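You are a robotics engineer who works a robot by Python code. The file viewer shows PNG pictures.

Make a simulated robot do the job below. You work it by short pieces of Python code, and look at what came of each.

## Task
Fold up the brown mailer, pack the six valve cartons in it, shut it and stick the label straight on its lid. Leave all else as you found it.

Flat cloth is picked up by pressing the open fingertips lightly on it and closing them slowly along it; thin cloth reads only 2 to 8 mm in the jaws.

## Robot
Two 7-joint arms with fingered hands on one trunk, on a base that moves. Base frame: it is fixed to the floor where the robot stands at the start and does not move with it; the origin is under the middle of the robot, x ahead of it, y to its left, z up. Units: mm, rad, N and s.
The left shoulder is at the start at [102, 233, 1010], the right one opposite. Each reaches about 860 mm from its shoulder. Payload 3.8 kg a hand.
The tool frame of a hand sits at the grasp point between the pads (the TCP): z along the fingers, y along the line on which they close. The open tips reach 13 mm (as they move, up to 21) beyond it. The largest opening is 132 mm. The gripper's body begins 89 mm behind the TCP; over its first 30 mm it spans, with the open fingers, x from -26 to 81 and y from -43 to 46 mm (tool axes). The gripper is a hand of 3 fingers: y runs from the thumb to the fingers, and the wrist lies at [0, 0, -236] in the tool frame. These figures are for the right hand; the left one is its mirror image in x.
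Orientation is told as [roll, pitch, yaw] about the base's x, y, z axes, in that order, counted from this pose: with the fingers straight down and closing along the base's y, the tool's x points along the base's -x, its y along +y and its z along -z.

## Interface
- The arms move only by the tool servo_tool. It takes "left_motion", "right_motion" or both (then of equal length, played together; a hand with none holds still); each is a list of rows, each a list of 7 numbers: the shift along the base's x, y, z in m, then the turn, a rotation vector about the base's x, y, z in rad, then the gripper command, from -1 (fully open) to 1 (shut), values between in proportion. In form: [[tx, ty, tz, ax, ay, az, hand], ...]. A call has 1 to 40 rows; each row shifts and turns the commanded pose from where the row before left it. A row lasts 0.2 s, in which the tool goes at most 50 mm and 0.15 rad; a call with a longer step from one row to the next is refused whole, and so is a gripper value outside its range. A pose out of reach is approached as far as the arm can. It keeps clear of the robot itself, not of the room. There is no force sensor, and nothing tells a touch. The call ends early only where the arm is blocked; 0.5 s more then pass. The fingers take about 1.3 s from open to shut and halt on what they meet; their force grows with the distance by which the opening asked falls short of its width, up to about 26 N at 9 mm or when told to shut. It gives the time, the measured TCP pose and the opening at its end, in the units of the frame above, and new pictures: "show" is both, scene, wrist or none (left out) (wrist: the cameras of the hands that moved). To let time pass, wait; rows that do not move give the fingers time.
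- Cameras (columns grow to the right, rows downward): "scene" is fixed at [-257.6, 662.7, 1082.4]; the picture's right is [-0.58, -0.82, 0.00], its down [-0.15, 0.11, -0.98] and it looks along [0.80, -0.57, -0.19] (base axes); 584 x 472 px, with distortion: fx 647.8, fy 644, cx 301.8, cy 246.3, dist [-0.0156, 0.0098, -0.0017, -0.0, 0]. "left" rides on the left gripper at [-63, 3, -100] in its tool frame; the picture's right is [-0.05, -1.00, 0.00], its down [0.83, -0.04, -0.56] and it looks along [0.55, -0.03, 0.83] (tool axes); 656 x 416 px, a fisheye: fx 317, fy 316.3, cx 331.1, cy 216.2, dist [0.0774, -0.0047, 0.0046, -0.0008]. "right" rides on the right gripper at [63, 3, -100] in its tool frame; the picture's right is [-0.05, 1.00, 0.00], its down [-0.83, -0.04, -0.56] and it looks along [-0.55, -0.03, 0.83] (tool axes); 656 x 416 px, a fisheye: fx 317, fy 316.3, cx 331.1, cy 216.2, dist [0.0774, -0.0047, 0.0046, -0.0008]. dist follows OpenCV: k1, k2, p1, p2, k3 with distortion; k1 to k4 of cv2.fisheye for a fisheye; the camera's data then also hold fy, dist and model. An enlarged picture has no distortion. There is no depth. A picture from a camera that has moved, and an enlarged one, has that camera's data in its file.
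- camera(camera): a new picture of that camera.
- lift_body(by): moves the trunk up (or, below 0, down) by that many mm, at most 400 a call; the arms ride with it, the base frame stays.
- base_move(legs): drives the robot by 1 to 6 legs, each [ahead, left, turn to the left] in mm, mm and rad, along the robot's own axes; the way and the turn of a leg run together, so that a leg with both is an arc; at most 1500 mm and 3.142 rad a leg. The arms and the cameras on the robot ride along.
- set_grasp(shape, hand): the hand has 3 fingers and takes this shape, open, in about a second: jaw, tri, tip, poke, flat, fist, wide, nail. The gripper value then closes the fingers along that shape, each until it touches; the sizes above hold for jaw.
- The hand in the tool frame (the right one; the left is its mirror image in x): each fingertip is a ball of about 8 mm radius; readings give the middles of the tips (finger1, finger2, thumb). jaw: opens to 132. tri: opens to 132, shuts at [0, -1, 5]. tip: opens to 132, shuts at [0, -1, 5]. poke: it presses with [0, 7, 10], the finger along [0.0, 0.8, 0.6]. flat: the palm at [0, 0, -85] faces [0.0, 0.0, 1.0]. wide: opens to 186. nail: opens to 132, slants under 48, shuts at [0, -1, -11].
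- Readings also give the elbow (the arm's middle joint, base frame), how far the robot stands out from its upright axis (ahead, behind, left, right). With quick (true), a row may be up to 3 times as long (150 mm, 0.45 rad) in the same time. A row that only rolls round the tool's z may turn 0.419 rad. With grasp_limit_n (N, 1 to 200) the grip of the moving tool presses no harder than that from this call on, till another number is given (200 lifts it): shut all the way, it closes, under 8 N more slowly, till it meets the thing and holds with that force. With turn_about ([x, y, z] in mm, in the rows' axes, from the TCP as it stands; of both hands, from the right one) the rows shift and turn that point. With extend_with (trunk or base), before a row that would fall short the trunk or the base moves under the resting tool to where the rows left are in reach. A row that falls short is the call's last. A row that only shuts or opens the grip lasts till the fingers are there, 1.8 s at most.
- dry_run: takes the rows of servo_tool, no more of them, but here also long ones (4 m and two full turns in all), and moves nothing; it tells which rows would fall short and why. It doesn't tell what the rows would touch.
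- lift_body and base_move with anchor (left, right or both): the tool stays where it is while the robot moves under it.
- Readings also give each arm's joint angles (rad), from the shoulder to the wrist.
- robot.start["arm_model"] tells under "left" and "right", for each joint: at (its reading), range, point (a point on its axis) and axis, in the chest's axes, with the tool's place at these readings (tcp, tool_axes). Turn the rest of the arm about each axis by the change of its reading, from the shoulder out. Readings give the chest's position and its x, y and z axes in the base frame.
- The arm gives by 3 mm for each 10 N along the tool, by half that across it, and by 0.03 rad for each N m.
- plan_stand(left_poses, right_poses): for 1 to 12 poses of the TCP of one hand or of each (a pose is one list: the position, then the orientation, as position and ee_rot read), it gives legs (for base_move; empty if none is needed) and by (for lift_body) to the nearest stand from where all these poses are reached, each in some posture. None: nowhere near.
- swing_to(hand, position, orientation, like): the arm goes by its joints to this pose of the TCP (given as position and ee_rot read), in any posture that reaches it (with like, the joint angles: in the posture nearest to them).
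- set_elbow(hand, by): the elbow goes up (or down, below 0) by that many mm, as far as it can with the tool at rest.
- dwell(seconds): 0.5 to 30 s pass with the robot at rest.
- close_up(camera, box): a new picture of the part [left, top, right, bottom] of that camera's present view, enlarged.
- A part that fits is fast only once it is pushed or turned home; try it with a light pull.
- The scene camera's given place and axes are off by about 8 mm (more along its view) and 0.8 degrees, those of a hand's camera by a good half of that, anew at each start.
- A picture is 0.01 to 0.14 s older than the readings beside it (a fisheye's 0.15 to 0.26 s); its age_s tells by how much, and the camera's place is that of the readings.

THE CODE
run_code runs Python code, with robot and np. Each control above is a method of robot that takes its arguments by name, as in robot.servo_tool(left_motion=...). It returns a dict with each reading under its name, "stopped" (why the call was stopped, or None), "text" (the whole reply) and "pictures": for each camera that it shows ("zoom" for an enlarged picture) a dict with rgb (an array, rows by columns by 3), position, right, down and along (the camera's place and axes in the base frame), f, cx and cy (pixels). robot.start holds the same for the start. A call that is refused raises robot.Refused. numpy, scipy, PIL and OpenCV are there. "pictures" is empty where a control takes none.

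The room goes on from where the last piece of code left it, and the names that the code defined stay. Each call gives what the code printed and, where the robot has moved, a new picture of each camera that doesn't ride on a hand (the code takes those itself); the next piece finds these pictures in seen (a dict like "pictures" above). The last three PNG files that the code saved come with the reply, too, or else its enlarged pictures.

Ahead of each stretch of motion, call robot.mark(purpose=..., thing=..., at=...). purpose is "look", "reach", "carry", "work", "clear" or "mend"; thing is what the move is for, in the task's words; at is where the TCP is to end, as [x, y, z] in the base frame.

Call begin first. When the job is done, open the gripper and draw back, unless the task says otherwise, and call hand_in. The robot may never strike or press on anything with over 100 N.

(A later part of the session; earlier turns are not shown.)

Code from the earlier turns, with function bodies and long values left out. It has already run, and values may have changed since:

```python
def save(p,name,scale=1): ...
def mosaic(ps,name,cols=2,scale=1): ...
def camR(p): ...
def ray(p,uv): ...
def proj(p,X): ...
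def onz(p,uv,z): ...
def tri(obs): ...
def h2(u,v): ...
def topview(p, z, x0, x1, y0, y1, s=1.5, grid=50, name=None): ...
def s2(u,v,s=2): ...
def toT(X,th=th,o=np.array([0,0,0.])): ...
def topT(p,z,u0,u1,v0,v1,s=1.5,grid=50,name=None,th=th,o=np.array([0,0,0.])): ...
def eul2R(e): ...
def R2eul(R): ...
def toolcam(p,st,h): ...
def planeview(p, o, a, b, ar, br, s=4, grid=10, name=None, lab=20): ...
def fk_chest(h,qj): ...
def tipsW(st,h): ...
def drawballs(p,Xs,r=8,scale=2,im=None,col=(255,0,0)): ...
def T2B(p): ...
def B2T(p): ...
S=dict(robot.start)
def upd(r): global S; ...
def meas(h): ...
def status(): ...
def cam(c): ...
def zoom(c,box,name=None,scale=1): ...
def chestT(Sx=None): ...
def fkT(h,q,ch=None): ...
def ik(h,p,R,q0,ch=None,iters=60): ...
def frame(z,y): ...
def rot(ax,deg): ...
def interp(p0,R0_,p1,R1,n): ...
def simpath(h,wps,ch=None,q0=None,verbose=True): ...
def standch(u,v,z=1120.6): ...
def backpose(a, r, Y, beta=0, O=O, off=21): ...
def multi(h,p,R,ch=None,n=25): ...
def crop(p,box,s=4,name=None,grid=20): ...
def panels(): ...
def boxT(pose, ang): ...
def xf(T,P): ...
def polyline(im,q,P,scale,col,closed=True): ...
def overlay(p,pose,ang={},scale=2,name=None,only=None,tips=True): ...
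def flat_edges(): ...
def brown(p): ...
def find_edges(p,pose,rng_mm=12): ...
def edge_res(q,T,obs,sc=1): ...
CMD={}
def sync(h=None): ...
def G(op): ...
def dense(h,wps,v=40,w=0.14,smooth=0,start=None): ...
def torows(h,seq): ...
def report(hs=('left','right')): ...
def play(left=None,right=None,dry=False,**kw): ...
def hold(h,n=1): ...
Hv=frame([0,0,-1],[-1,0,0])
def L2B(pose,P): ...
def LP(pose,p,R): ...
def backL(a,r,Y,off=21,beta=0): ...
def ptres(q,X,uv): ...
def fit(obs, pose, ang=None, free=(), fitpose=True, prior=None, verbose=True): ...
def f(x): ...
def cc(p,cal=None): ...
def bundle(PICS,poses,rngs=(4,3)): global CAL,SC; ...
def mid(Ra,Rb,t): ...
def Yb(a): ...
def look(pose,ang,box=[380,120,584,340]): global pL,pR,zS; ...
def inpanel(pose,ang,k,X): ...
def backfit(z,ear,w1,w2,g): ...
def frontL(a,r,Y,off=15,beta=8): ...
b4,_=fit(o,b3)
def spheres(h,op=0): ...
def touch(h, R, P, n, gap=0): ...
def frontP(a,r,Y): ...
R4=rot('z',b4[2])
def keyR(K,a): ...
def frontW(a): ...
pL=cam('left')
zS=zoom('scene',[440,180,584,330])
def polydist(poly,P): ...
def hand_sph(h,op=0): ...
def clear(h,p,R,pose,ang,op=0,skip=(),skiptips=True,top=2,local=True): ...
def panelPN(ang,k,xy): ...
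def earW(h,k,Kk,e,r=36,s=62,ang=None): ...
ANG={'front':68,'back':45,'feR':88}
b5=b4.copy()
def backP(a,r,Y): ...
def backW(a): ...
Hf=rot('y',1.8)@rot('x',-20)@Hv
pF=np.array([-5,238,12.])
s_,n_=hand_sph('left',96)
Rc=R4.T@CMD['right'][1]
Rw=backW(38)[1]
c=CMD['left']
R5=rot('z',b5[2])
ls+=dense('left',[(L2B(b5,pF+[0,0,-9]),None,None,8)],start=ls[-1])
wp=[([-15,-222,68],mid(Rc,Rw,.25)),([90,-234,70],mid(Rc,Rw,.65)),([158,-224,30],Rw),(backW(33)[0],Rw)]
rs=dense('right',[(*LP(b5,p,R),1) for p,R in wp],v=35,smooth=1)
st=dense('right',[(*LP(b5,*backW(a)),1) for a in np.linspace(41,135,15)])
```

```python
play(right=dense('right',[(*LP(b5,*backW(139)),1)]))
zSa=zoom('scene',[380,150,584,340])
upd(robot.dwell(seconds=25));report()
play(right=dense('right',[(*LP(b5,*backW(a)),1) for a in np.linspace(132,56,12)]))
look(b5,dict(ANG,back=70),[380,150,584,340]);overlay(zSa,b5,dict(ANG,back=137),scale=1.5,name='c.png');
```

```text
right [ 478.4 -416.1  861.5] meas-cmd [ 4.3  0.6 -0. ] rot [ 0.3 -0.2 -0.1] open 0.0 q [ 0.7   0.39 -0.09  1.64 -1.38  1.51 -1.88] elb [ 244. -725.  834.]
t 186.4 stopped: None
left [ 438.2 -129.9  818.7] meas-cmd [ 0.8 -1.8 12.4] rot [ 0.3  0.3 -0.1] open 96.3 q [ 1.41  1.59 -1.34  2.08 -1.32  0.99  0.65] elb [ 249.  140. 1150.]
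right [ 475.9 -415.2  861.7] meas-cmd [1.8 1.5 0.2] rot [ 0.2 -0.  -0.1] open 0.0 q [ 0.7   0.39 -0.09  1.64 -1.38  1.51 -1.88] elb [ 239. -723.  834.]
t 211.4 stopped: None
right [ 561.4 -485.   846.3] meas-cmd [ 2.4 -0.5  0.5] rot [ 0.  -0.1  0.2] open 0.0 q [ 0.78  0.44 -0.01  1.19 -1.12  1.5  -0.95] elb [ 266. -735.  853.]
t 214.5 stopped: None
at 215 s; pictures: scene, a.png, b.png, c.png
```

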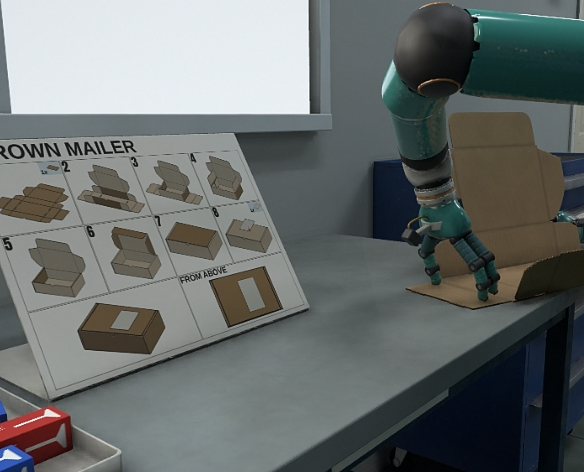

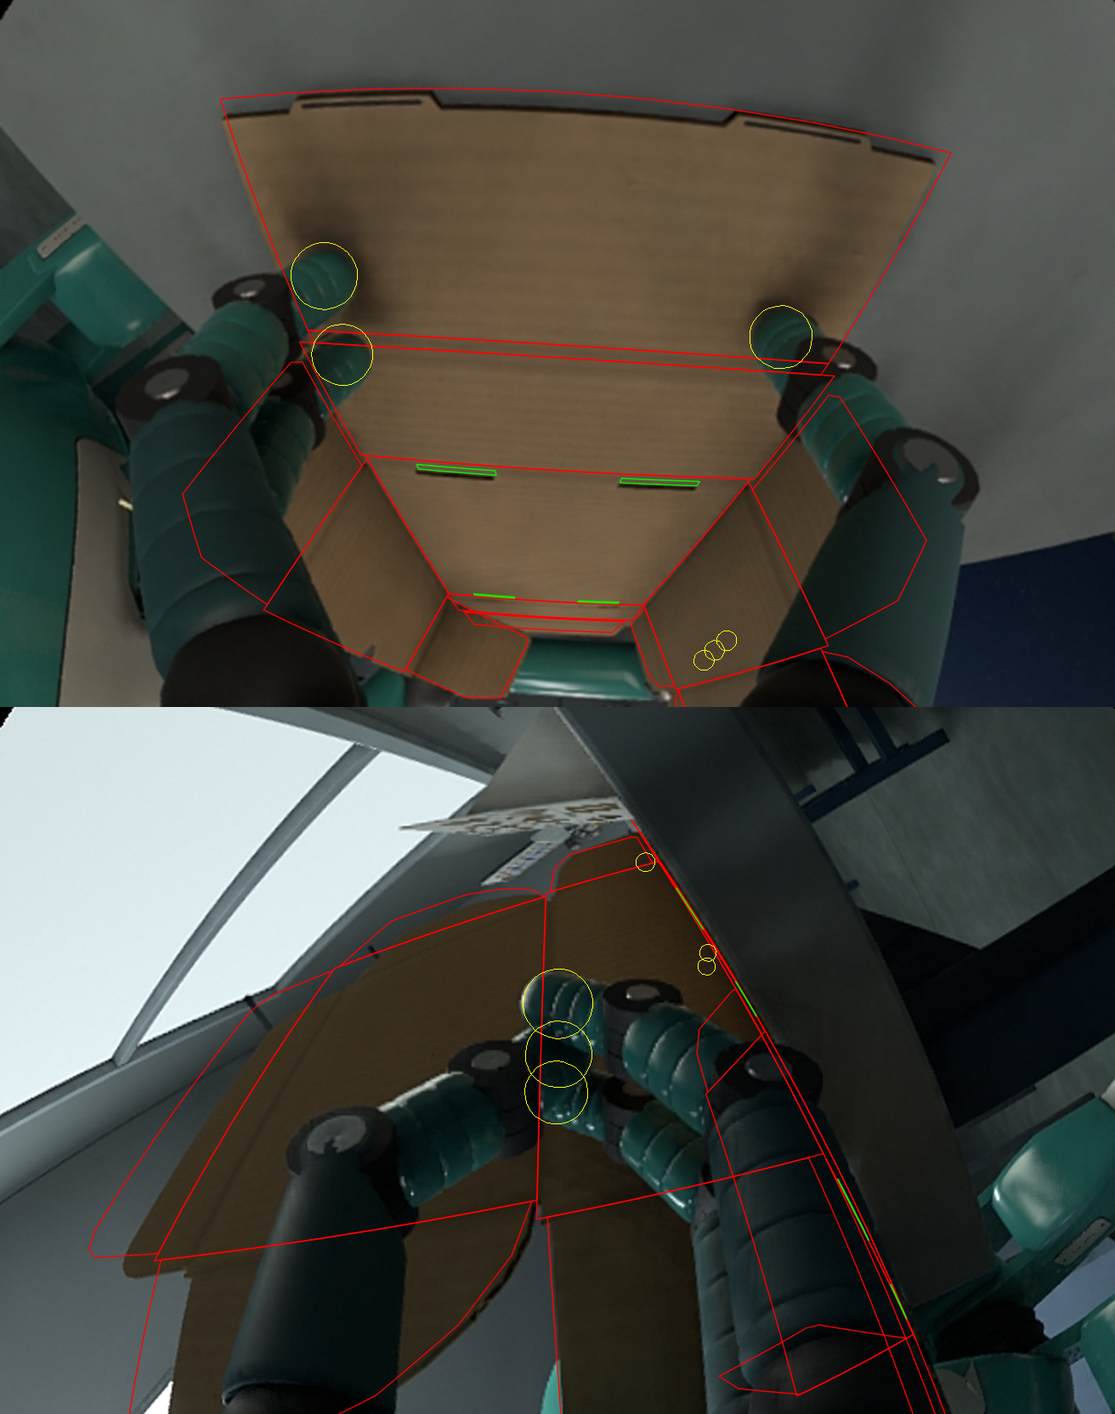

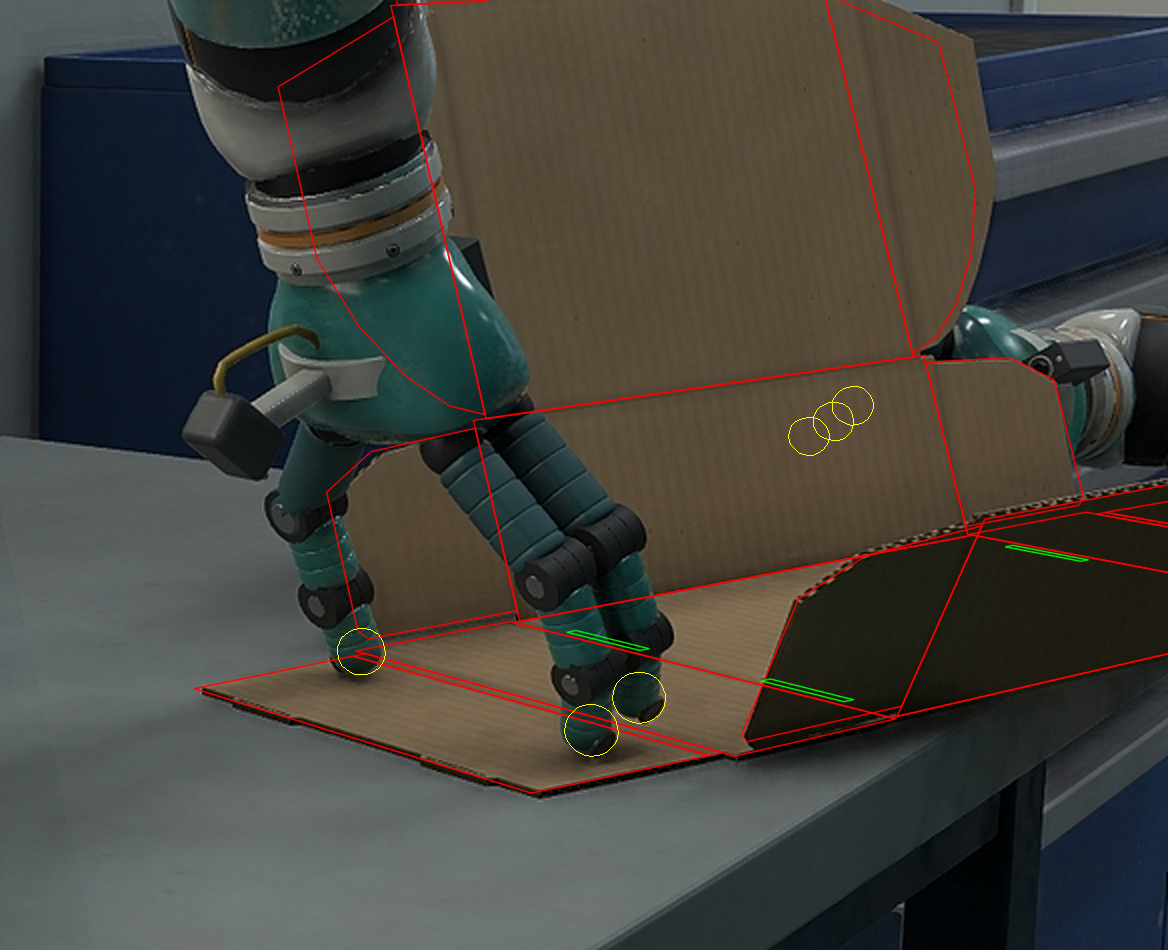

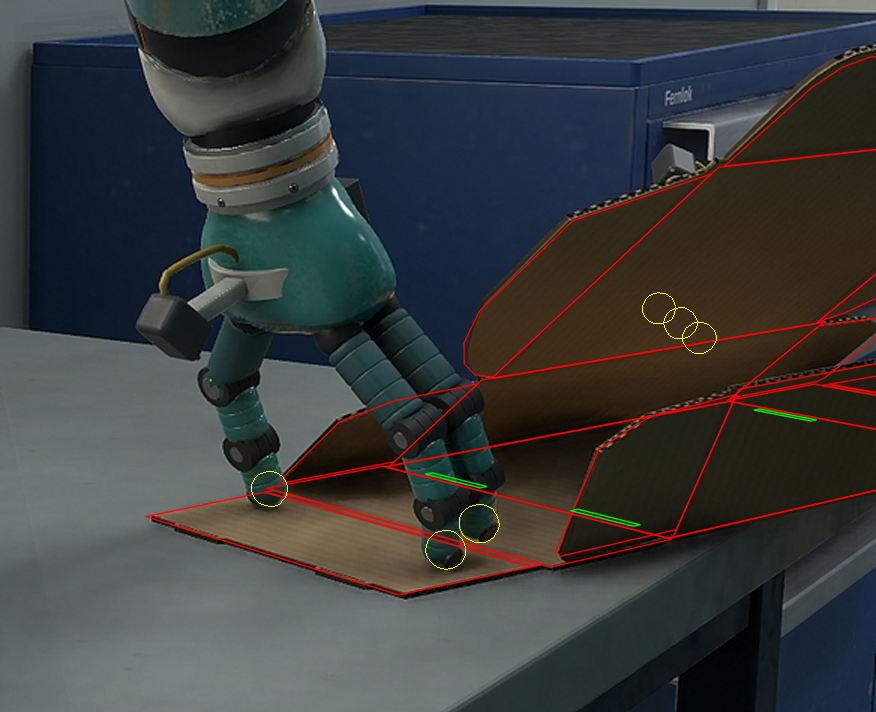

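```python
ANG={'front':68,'back':74,'feR':88}
Kbe=[(0,frame([-0.22,0.9,-0.38],[-0.1,-0.4,-0.9])),(70,frame([-0.1,0.88,-0.46],[0,-0.4,-0.9])),(155,frame([0.3,0.76,-0.57],[0.15,-0.4,-0.9]))]
for e in(-10,0,30,60,90,115,135,152):
    p,R=earW('right','beR',Kbe,e,r=33);print(e,p.round(),clear('right',p,R,b5,dict(ANG,beR=max(e,0)),skiptips=('beR',),top=3))
Rc=R5.T@CMD['right'][1]
rs=dense('right',[(*LP(b5,[132,-160,38],mid(Rc,Kbe[0][1],.6)),1,25),(*LP(b5,*earW('right','beR',Kbe,-12,r=33)),1,25)])
print([clear('right',p,R,b5,ANG,skiptips=False,top=1,local=False)[0] for p,R,g in rs])
st=dense('right',[(*LP(b5,*earW('right','beR',Kbe,e,r=33)),1) for e in np.linspace(0,152,15)],start=rs[-1])
play(right=rs+st,dry=True)
```

```text
-10 [ 122. -188.   25.] [(13, 'beR', 'dip2'), (24, 'outR', 'dip2'), (28, 'inR', 'dip2')]
0 [ 112. -193.   28.] [(5, 'beR', 'dip2'), (20, 'outR', 'dip2'), (22, 'inR', 'dip2')]
30 [  77. -193.   38.] [(9, 'beR', 'dipT'), (20, 'inR', 'pip2'), (21, 'outR', 'dip1')]
60 [  47. -173.   47.] [(8, 'beR', 'dipT'), (29, 'inR', 'pip1'), (29, 'outR', 'dip1+')]
90 [  32. -140.   51.] [(6, 'beR', 'dipT'), (27, 'feR', 'tip2'), (36, 'outR', 'dip2')]
115 [  32. -116.   51.] [(12, 'beR', 'dipT'), (24, 'feR', 'dip2'), (28, 'wR', 'cam')]
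135 [ 38. -97.  49.] [(16, 'beR', 'dipT'), (22, 'wR', 'cam'), (26, 'feR', 'dip2+')]
152 [ 48. -83.  47.] [(13, 'beR', 'dip1'), (19, 'wR', 'cam'), (26, 'back', 'tip1')]
[(12, 'beR', 'pip2'), (15, 'beR', 'dip2'), (15, 'beR', 'tip2'), (13, 'beR', 'tip2'), (11, 'beR', 'tip2')]
20 rows; dry: every row is in reach
right fingertips at the last pose, as now bent (base frame): [[486.0, -453.0, 849.0], [463.0, -447.0, 843.0], [474.0, -451.0, 847.0]]
at 217 s; pictures: scene
```

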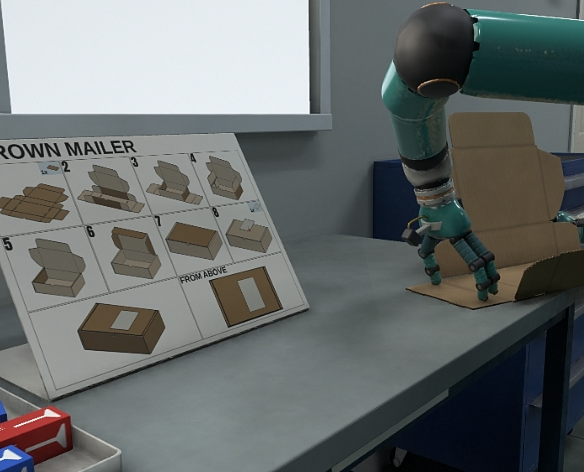

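```python
robot.mark(purpose='work',thing='back right ear of the brown mailer',at=st[-1][0].tolist())
play(right=rs+st)
pLa=cam('left');pRa=cam('right')
upd(robot.dwell(seconds=12))
Kb=[(0,Kbe[1][1]),(60,Kbe[1][1]),(155,Kbe[-1][1])]
play(right=dense('right',[(*LP(b5,*earW('right','beR',Kb,e,r=33)),1) for e in np.linspace(141,58,8)]))
look(b5,dict(ANG,beR=85),[380,150,584,340])
mosaic([overlay(pLa,b5,dict(ANG,beR=150)),overlay(pRa,b5,dict(ANG,beR=150))],'c.png',1,0.7)
```

```text
right [ 472.8 -451.7  849.2] meas-cmd [-0.4 -0.  -0.7] rot [-0.1  0.1 -0.1] open 0.0 q [ 0.52  0.6  -0.21  2.24 -2.06  1.23 -0.66] elb [ 192. -792.  847.]
t 221.1 stopped: None
right [ 469.2 -544.3  850.4] meas-cmd [ 0.8 -1.   0.5] rot [-0.1  0.   0.2] open 0.0 q [ 0.57  0.74 -0.02  1.81 -1.35  1.49 -1.09] elb [ 208. -831.  879.]
t 235.3 stopped: None
at 235 s; pictures: scene, a.png, b.png, c.png
```

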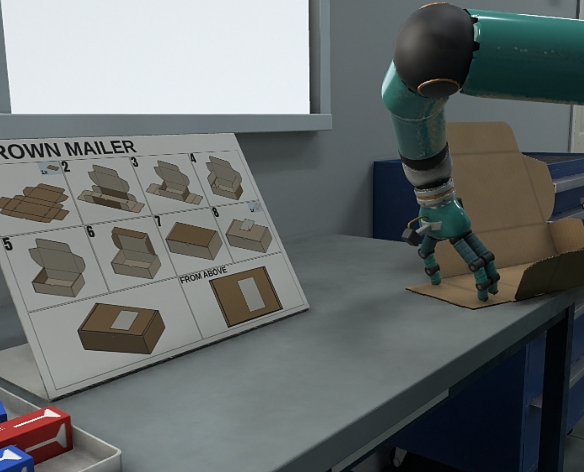

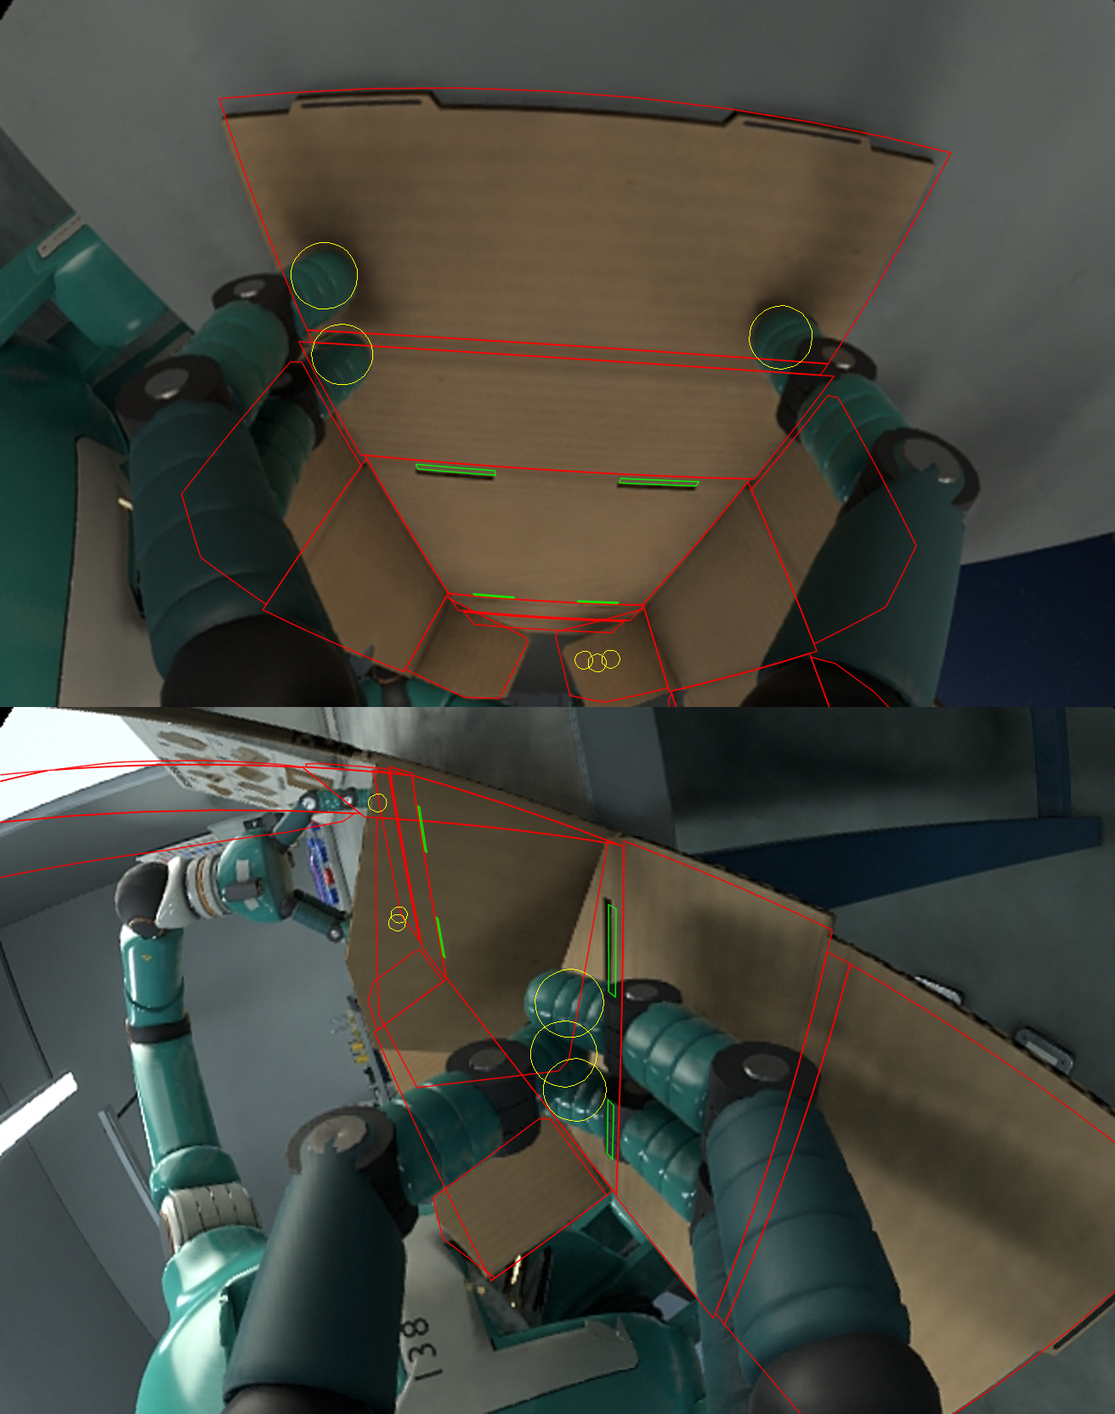

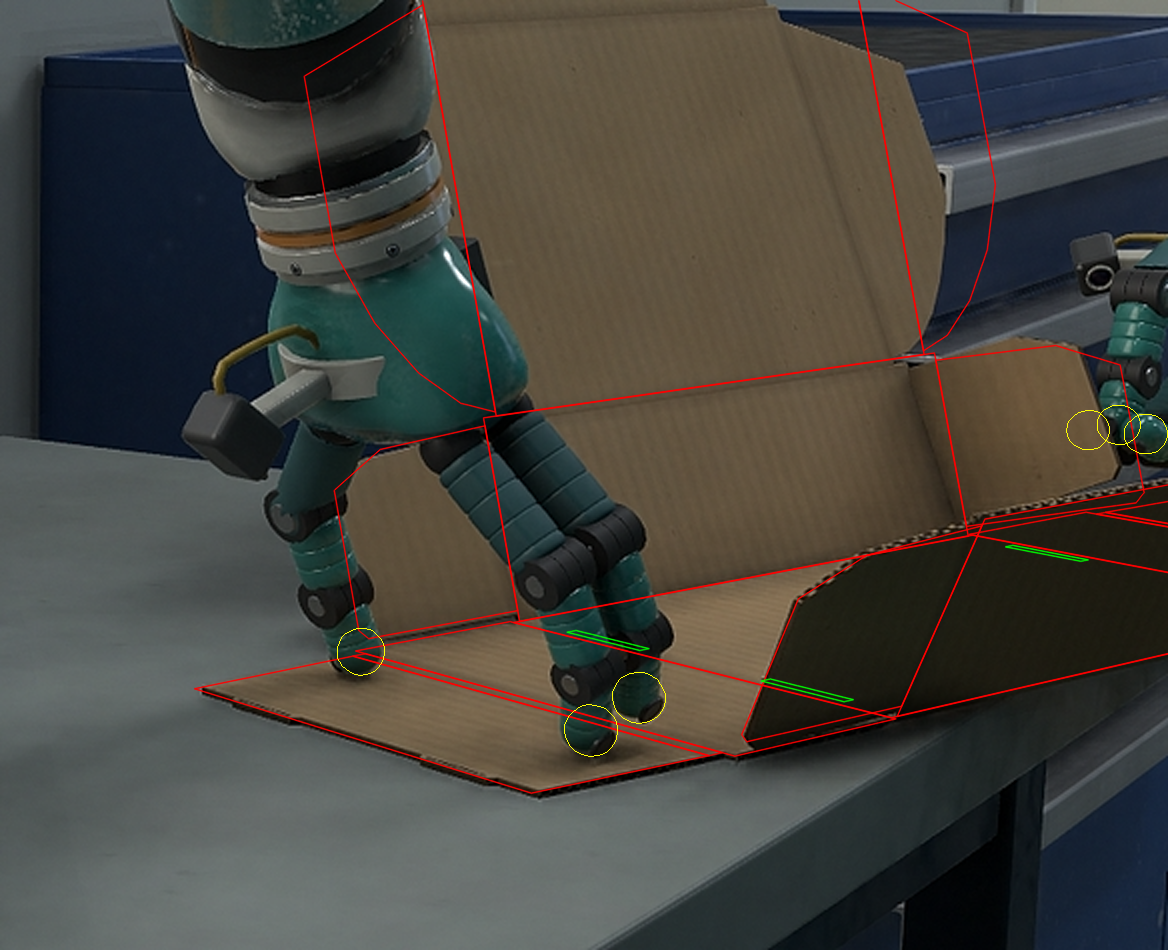

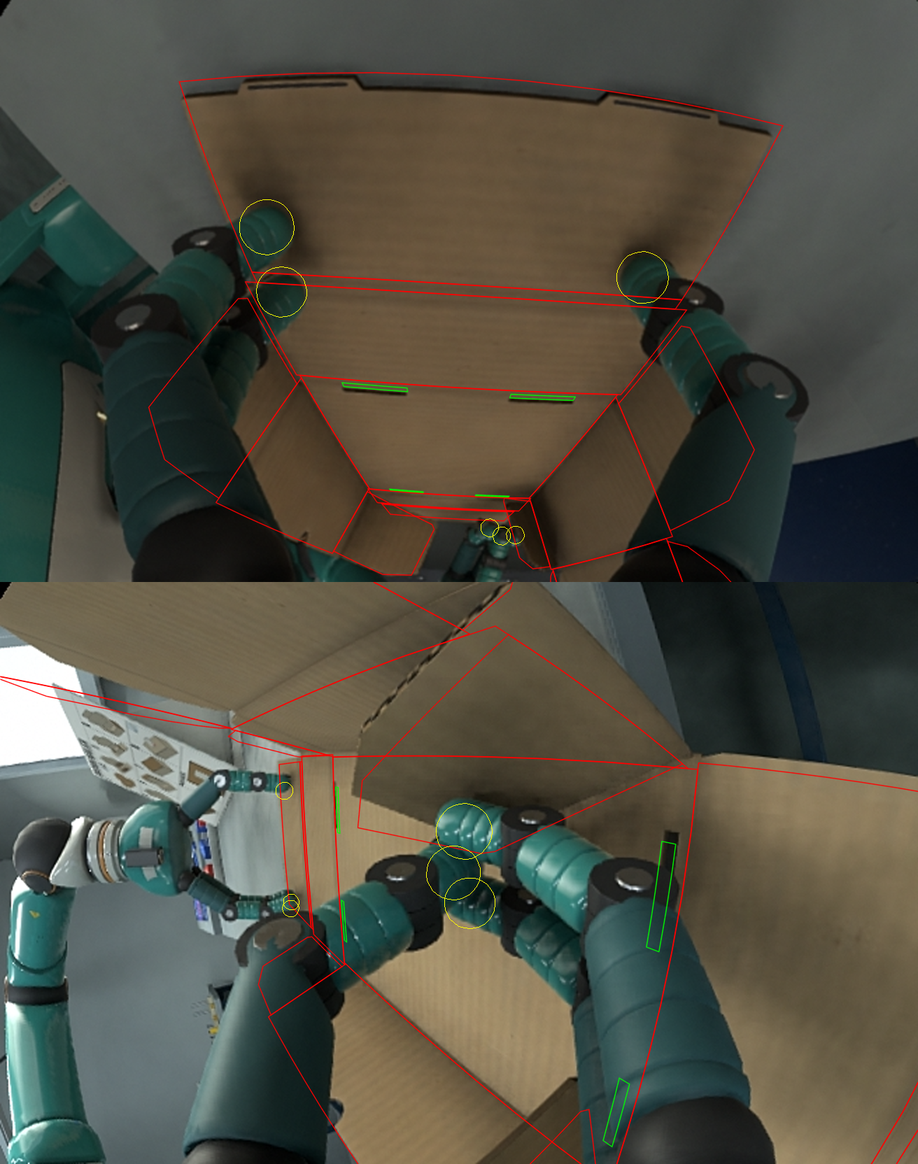

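```python
o=[(zS,'wR',(290,-186),s2(903,66)),(zS,'lid',(318.5,-121.5),s2(777,6)),(zS,'beR',(152.5,-181),s2(1020,338)),(zS,'beR',(140.5,-206),s2(1075,355)),(zS,'beR',(90,-206),s2(1121,470))]
_,a_=fit(o,b5,dict(ANG,back=65,beR=85),('back','beR'),fitpose=False);ANG=a_
b5[1]-=1.5
def sideW(a,s=-1,R=None,r=62,X=-5,h='right'):
    k='outR' if s<0 else 'outL'
    P,n=panelPN({k:a},k,(X,s*(131+r)));return touch(h,R,P,n,0)[0],R
Rs0=frame([0,0.985,0.17],[-1,0,0]);Rs1=frame([0,0.97,-0.24],[-1,0,0])
Ks=[(0,Rs0),(20,Rs0),(90,Rs1)]
for a in(-8,0,20,45,70,90):
    p,R=sideW(a,R=keyR(Ks,a));print(a,p.round(),clear('right',p,R,b5,dict(ANG,outR=max(a,0)),skiptips=('outR',),top=3))
Rc=R5.T@CMD['right'][1]
rs=dense('right',[(*LP(b5,[25,-290,42],mid(Rc,Rs0,.45)),1),(*LP(b5,[5,-335,0],mid(Rc,Rs0,.8)),1),(*LP(b5,[-5,-310,-45],Rs0),1),(*LP(b5,*sideW(-12,R=Rs0)),1)],v=35,smooth=1)
print([clear('right',p,R,b5,ANG,skiptips=False,top=1,local=False)[0] for p,R,g in rs])
c=CMD['left'];pB=np.array([-3,72,12.])
ls=dense('left',[(c[0]+[0,-6,28],None,None,14),(L2B(b5,pB+[0,10,18]),None,G(90),35)],smooth=1);ls+=dense('left',[(L2B(b5,pB+[0,0,-7]),None,None,9)],start=ls[-1])
print([clear('left',p,R,b5,ANG,op=66*(1-g),skiptips=False,top=1,local=False)[0] for p,R,g in ls])
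st=dense('right',[(*LP(b5,*sideW(a,R=keyR(Ks,a))),1) for a in np.linspace(-3,84,11)],start=rs[-1])
play(left=ls,right=rs+st,dry=True)
```

```text
pose [ 429.6 -366.    -3.1  803.3] {'front': 68.0, 'back': 64.6, 'feR': 88.0, 'beR': 91.6} res [-0.6 -3.5  1.2 -1.6 -1.3 -2.4  0.6 -5.7 -0.7 -2.7]
-8 [  -4. -193.  -30.] [(9, 'topR', 'dip2'), (10, 'inR', 'dip2'), (10, 'outR', 'dip2')]
0 [  -4. -196.  -21.] [(0, 'topR', 'tip2+'), (1, 'inR', 'dip2'), (2, 'outR', 'dip2')]
20 [  -4. -199.    3.] [(3, 'topR', 'tip2+'), (5, 'inR', 'tip2+'), (9, 'outR', 'dip2')]
45 [  -4. -190.   32.] [(1, 'topR', 'tip2'), (6, 'inR', 'tip2'), (13, 'outR', 'dip2')]
70 [  -4. -169.   54.] [(0, 'topR', 'tip2'), (4, 'inR', 'tip2'), (15, 'outR', 'dip2')]
90 [  -4. -146.   63.] [(-1, 'topR', 'tip2'), (3, 'inR', 'tip2'), (9, 'feR', 'tip1')]
[(25, 'inR', 'pip1'), (21, 'inR', 'pip1'), (17, 'inR', 'pip1'), (16, 'inR', 'dip1+'), (18, 'inR', 'dip1'), (19, 'inR', 'tip1+'), (17, 'inR', 'tip1'), (13, 'inR', 'tip1'), (17, 'inR', 'tip1'), (24, 'inR', 'tip1'), (31, 'inR', 'tip1'), (27, 'inR', 'tip2'), (24, 'inR', 'tip2'), (22, 'inR', 'tip2'), (20, 'inR', 'tip2'), (17, 'inR', 'tip2'), (14, 'inR', 'tip2'), (11, 'outR', 'tip2')]
[(-1, 'inL', 'tip1'), (8, 'inL', 'tip1'), (15, 'inL', 'tip1'), (17, 'inL', 'tip1'), (17, 'outL', 'tip1'), (17, 'outL', 'tip1'), (17, 'base', 'tip1'), (16, 'base', 'tip1'), (8, 'base', 'tip1'), (0, 'base', 'tip1'), (-8, 'base', 'tip1')]
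29 rows; dry: every row is in reach
left fingertips at the last pose, as now bent (base frame): [[375.0, -284.0, 801.0], [374.0, -307.0, 809.0], [487.0, -301.0, 803.0]]
right fingertips at the last pose, as now bent (base frame): [[416.0, -518.0, 850.0], [416.0, -514.0, 874.0], [418.0, -519.0, 863.0]]
at 237 s; pictures: scene
```

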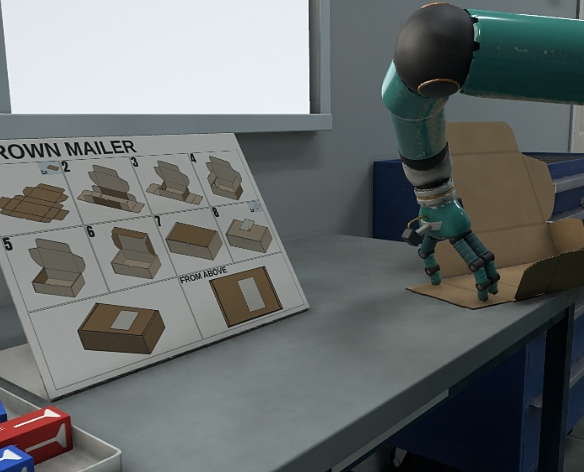

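```python
rS=lambda a: float(np.interp(a,[0,50],[62,52]))
st=dense('right',[(*LP(b5,*sideW(a,R=keyR(Ks,a),r=rS(a))),1) for a in np.linspace(-3,84,11)],start=rs[-1])
robot.mark(purpose='reach',thing='right side wall of the brown mailer',at=rs[-1][0].tolist())
play(left=ls,right=rs)
robot.mark(purpose='work',thing='right side wall of the brown mailer',at=st[-1][0].tolist())
play(right=st)
look(b5,dict(ANG,outR=84),[420,130,584,330])
```

```text
left [ 431.5 -293.7  819.3] meas-cmd [ 1.   1.8 11. ] rot [ 0.6  0.1 -0.2] open 89.6 q [ 1.58  1.17 -1.38  2.15 -1.6   1.04  1.25] elb [ 355.   62. 1112.]
right [ 414.6 -558.5  767.1] meas-cmd [-0.7 -0.8 -2.7] rot [0.1 0.1 0.1] open 0.0 q [ 0.33  0.57 -0.11  1.37 -0.8   1.49 -0.3 ] elb [ 127. -795.  835.]
t 242.2 stopped: None
right [ 418.9 -520.4  853.1] meas-cmd [ 1.5 -0.9 -1.3] rot [0.1 0.  0.1] open 0.0 q [ 0.31  0.86 -0.14  1.96 -1.04  1.08  0.22] elb [ 131. -869.  896.]
t 244.8 stopped: None
at 245 s; pictures: scene, a.png, b.png
```

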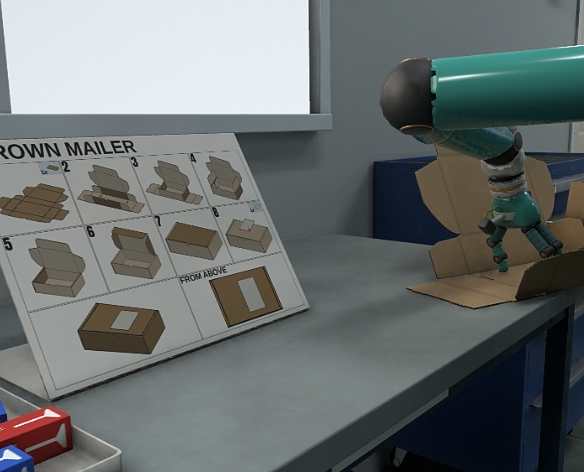

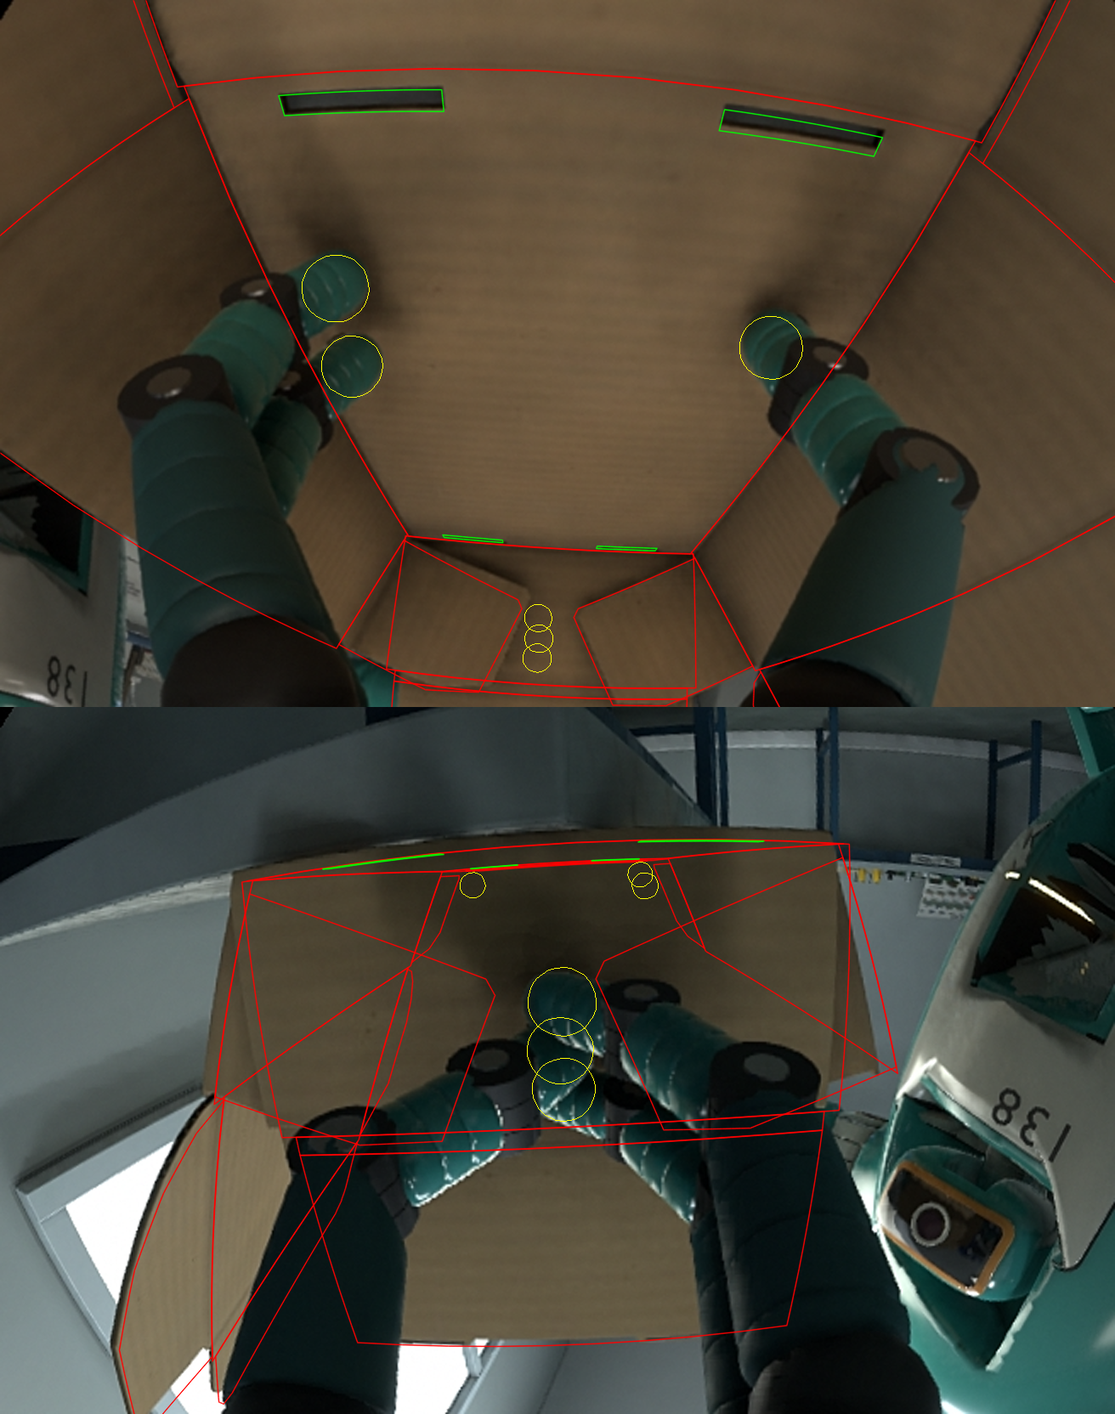

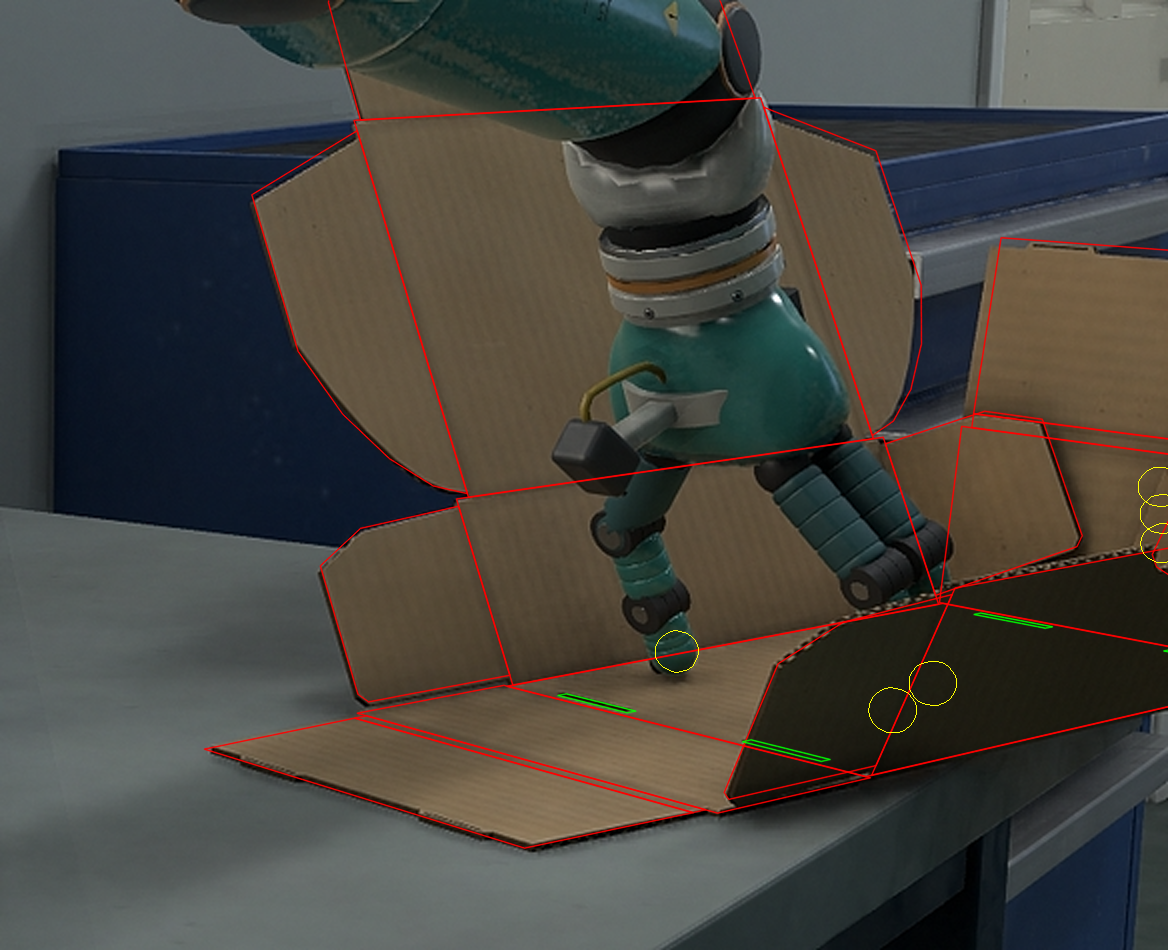

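```python
play(right=dense('right',[(*LP(b5,*sideW(a,R=keyR(Ks,a),r=52)),1) for a in (89,94)]))
upd(robot.dwell(seconds=12));report()
zl=zoom('left',[180,290,470,416]);zS=zoom('scene',[520,170,584,280]);pR=cam('right')
overlay(zl,b5,dict(ANG,outR=91),scale=1.7,name='a.png');save(zS,'b.png',1.6);overlay(pR,b5,dict(ANG,outR=91),scale=1.7,name='c.png');
```

```text
right [ 418.2 -511.1  855.5] meas-cmd [ 0.3 -2.2 -1.3] rot [-0.  -0.2  0.2] open 0.0 q [ 0.34  0.88 -0.17  2.   -1.09  1.04  0.28] elb [ 141. -876.  895.]
t 247.8 stopped: None
left [ 431.2 -294.8  820. ] meas-cmd [ 0.7  0.7 11.7] rot [ 0.5  0.2 -0.3] open 89.0 q [ 1.58  1.16 -1.38  2.15 -1.6   1.04  1.25] elb [ 356.   59. 1106.]
right [ 418.1 -510.6  855.2] meas-cmd [ 0.2 -1.7 -1.6] rot [-0.  -0.2  0.2] open 0.0 q [ 0.34  0.88 -0.17  2.   -1.09  1.04  0.28] elb [ 141. -871.  898.]
t 259.9 stopped: None
at 260 s; pictures: scene, a.png, b.png, c.png
```

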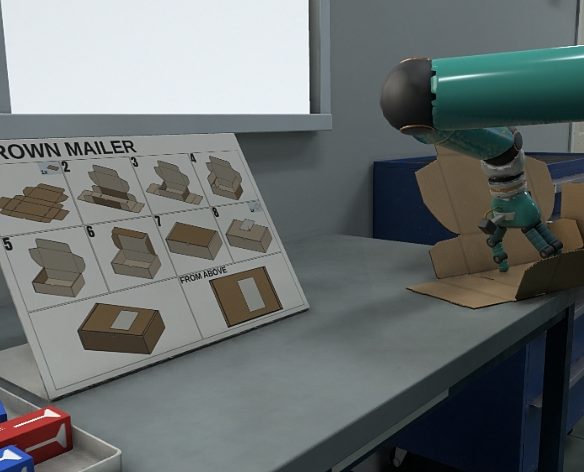

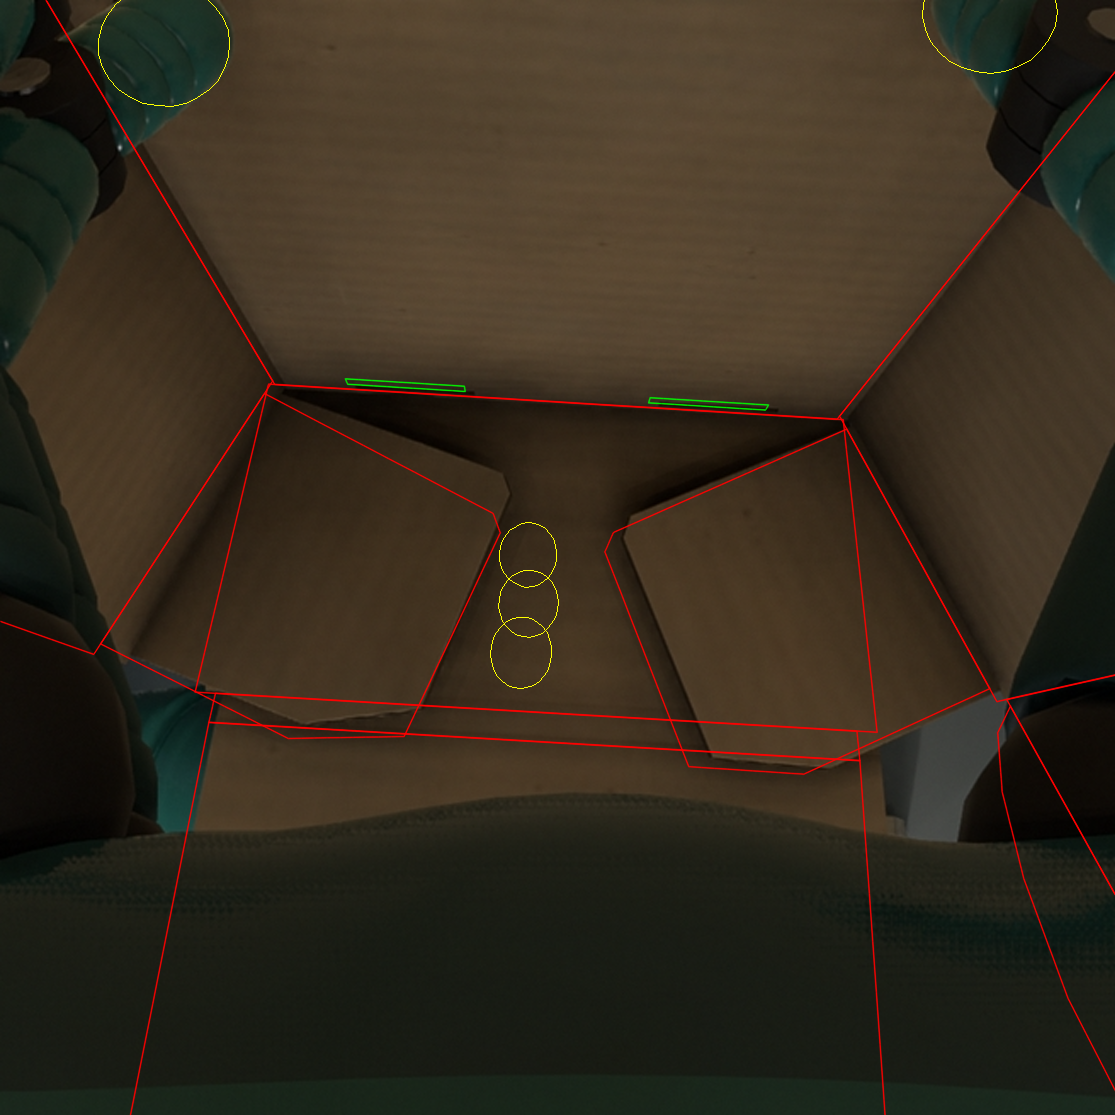

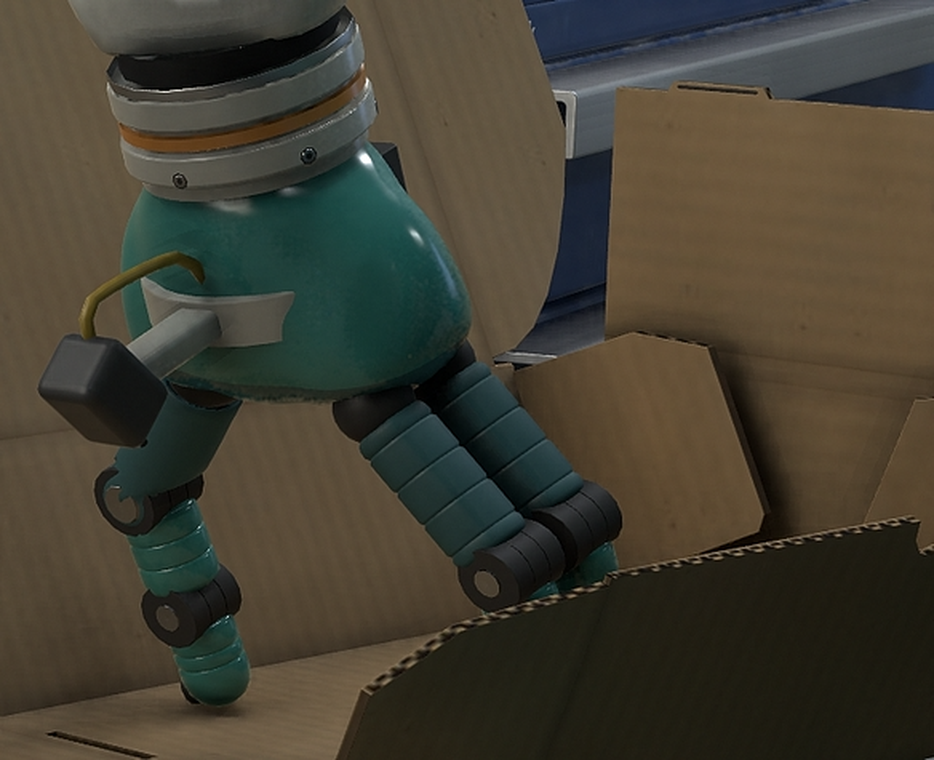

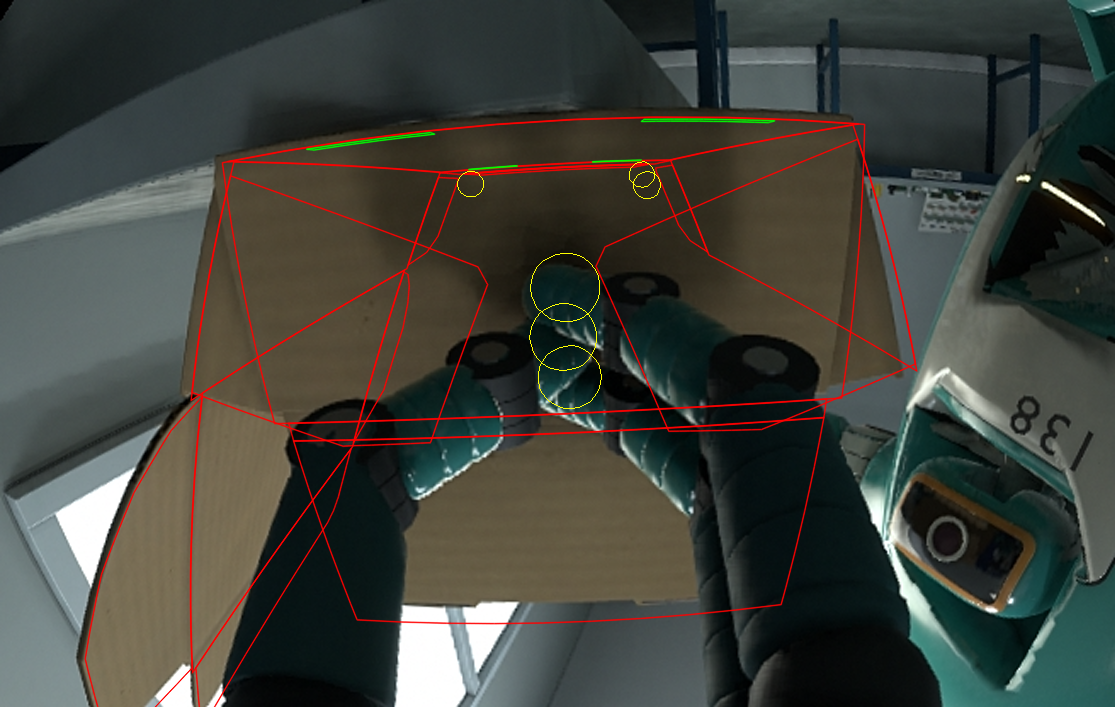

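```python
o=[(zl,k,P,s2(*uv,1.7)) for k,P,uv in(('feR',(-86.5,-202),(503,473)),('feR',(-90,-206),(511,493)),('feR',(-140.5,-206),(419,708)),('feR',(-152.5,-181),(308,723)),('beR',(86.5,-202),(632,516)),('beR',(90,-206),(622,537)),('beR',(140.5,-206),(708,755)),('beR',(152.5,-181),(828,767)),('base',(-82,-129),(278,387)),('base',(82,-129),(846,421)),('front',(-158,-128),(125,660)),('back',(158.5,-128),(1003,702)))]
o+=[(pL,'base',P,s2(*uv,1.7)) for P,uv in(((-43.6,124.4),(362,100)),((43.6,124.4),(802,127)))]
o+=[(zS,'beR',(152.5,-181),s2(638,334,1.6)),(zS,'beR',(140.5,-206),s2(710,345,1.6)),(zS,'inR',(76.8,-288.5),s2(616,88,1.6)),(pR,'inR',(76.8,-288.5,-3),s2(401,604,1.7))][:3]
b6,a6=fit(o,b5,dict(ANG,outR=92),('front','back','feR','beR','outR'))
```

```text
pose [ 430.8 -367.5   -2.6  803.3] {'front': 72.0, 'back': 65.4, 'feR': 103.7, 'beR': 102.7, 'outR': 95.2} res [-0.5  0.1 -0.4 -0.3  0.8  0.3 -0.2  0.2 -0.6 -0.4 -0.2 -0.8  0.1  0.3 -1.2  0.4  1.2 -0.9 -0.2 -1.2 -0.7  0.7  0.1  0.2 -0.6  0.5  0.6  0.7 -0.4 -2.4 -0.5
 -1.1 -0.4 -4.1]
at 260 s; pictures: none, as the robot has not moved
```

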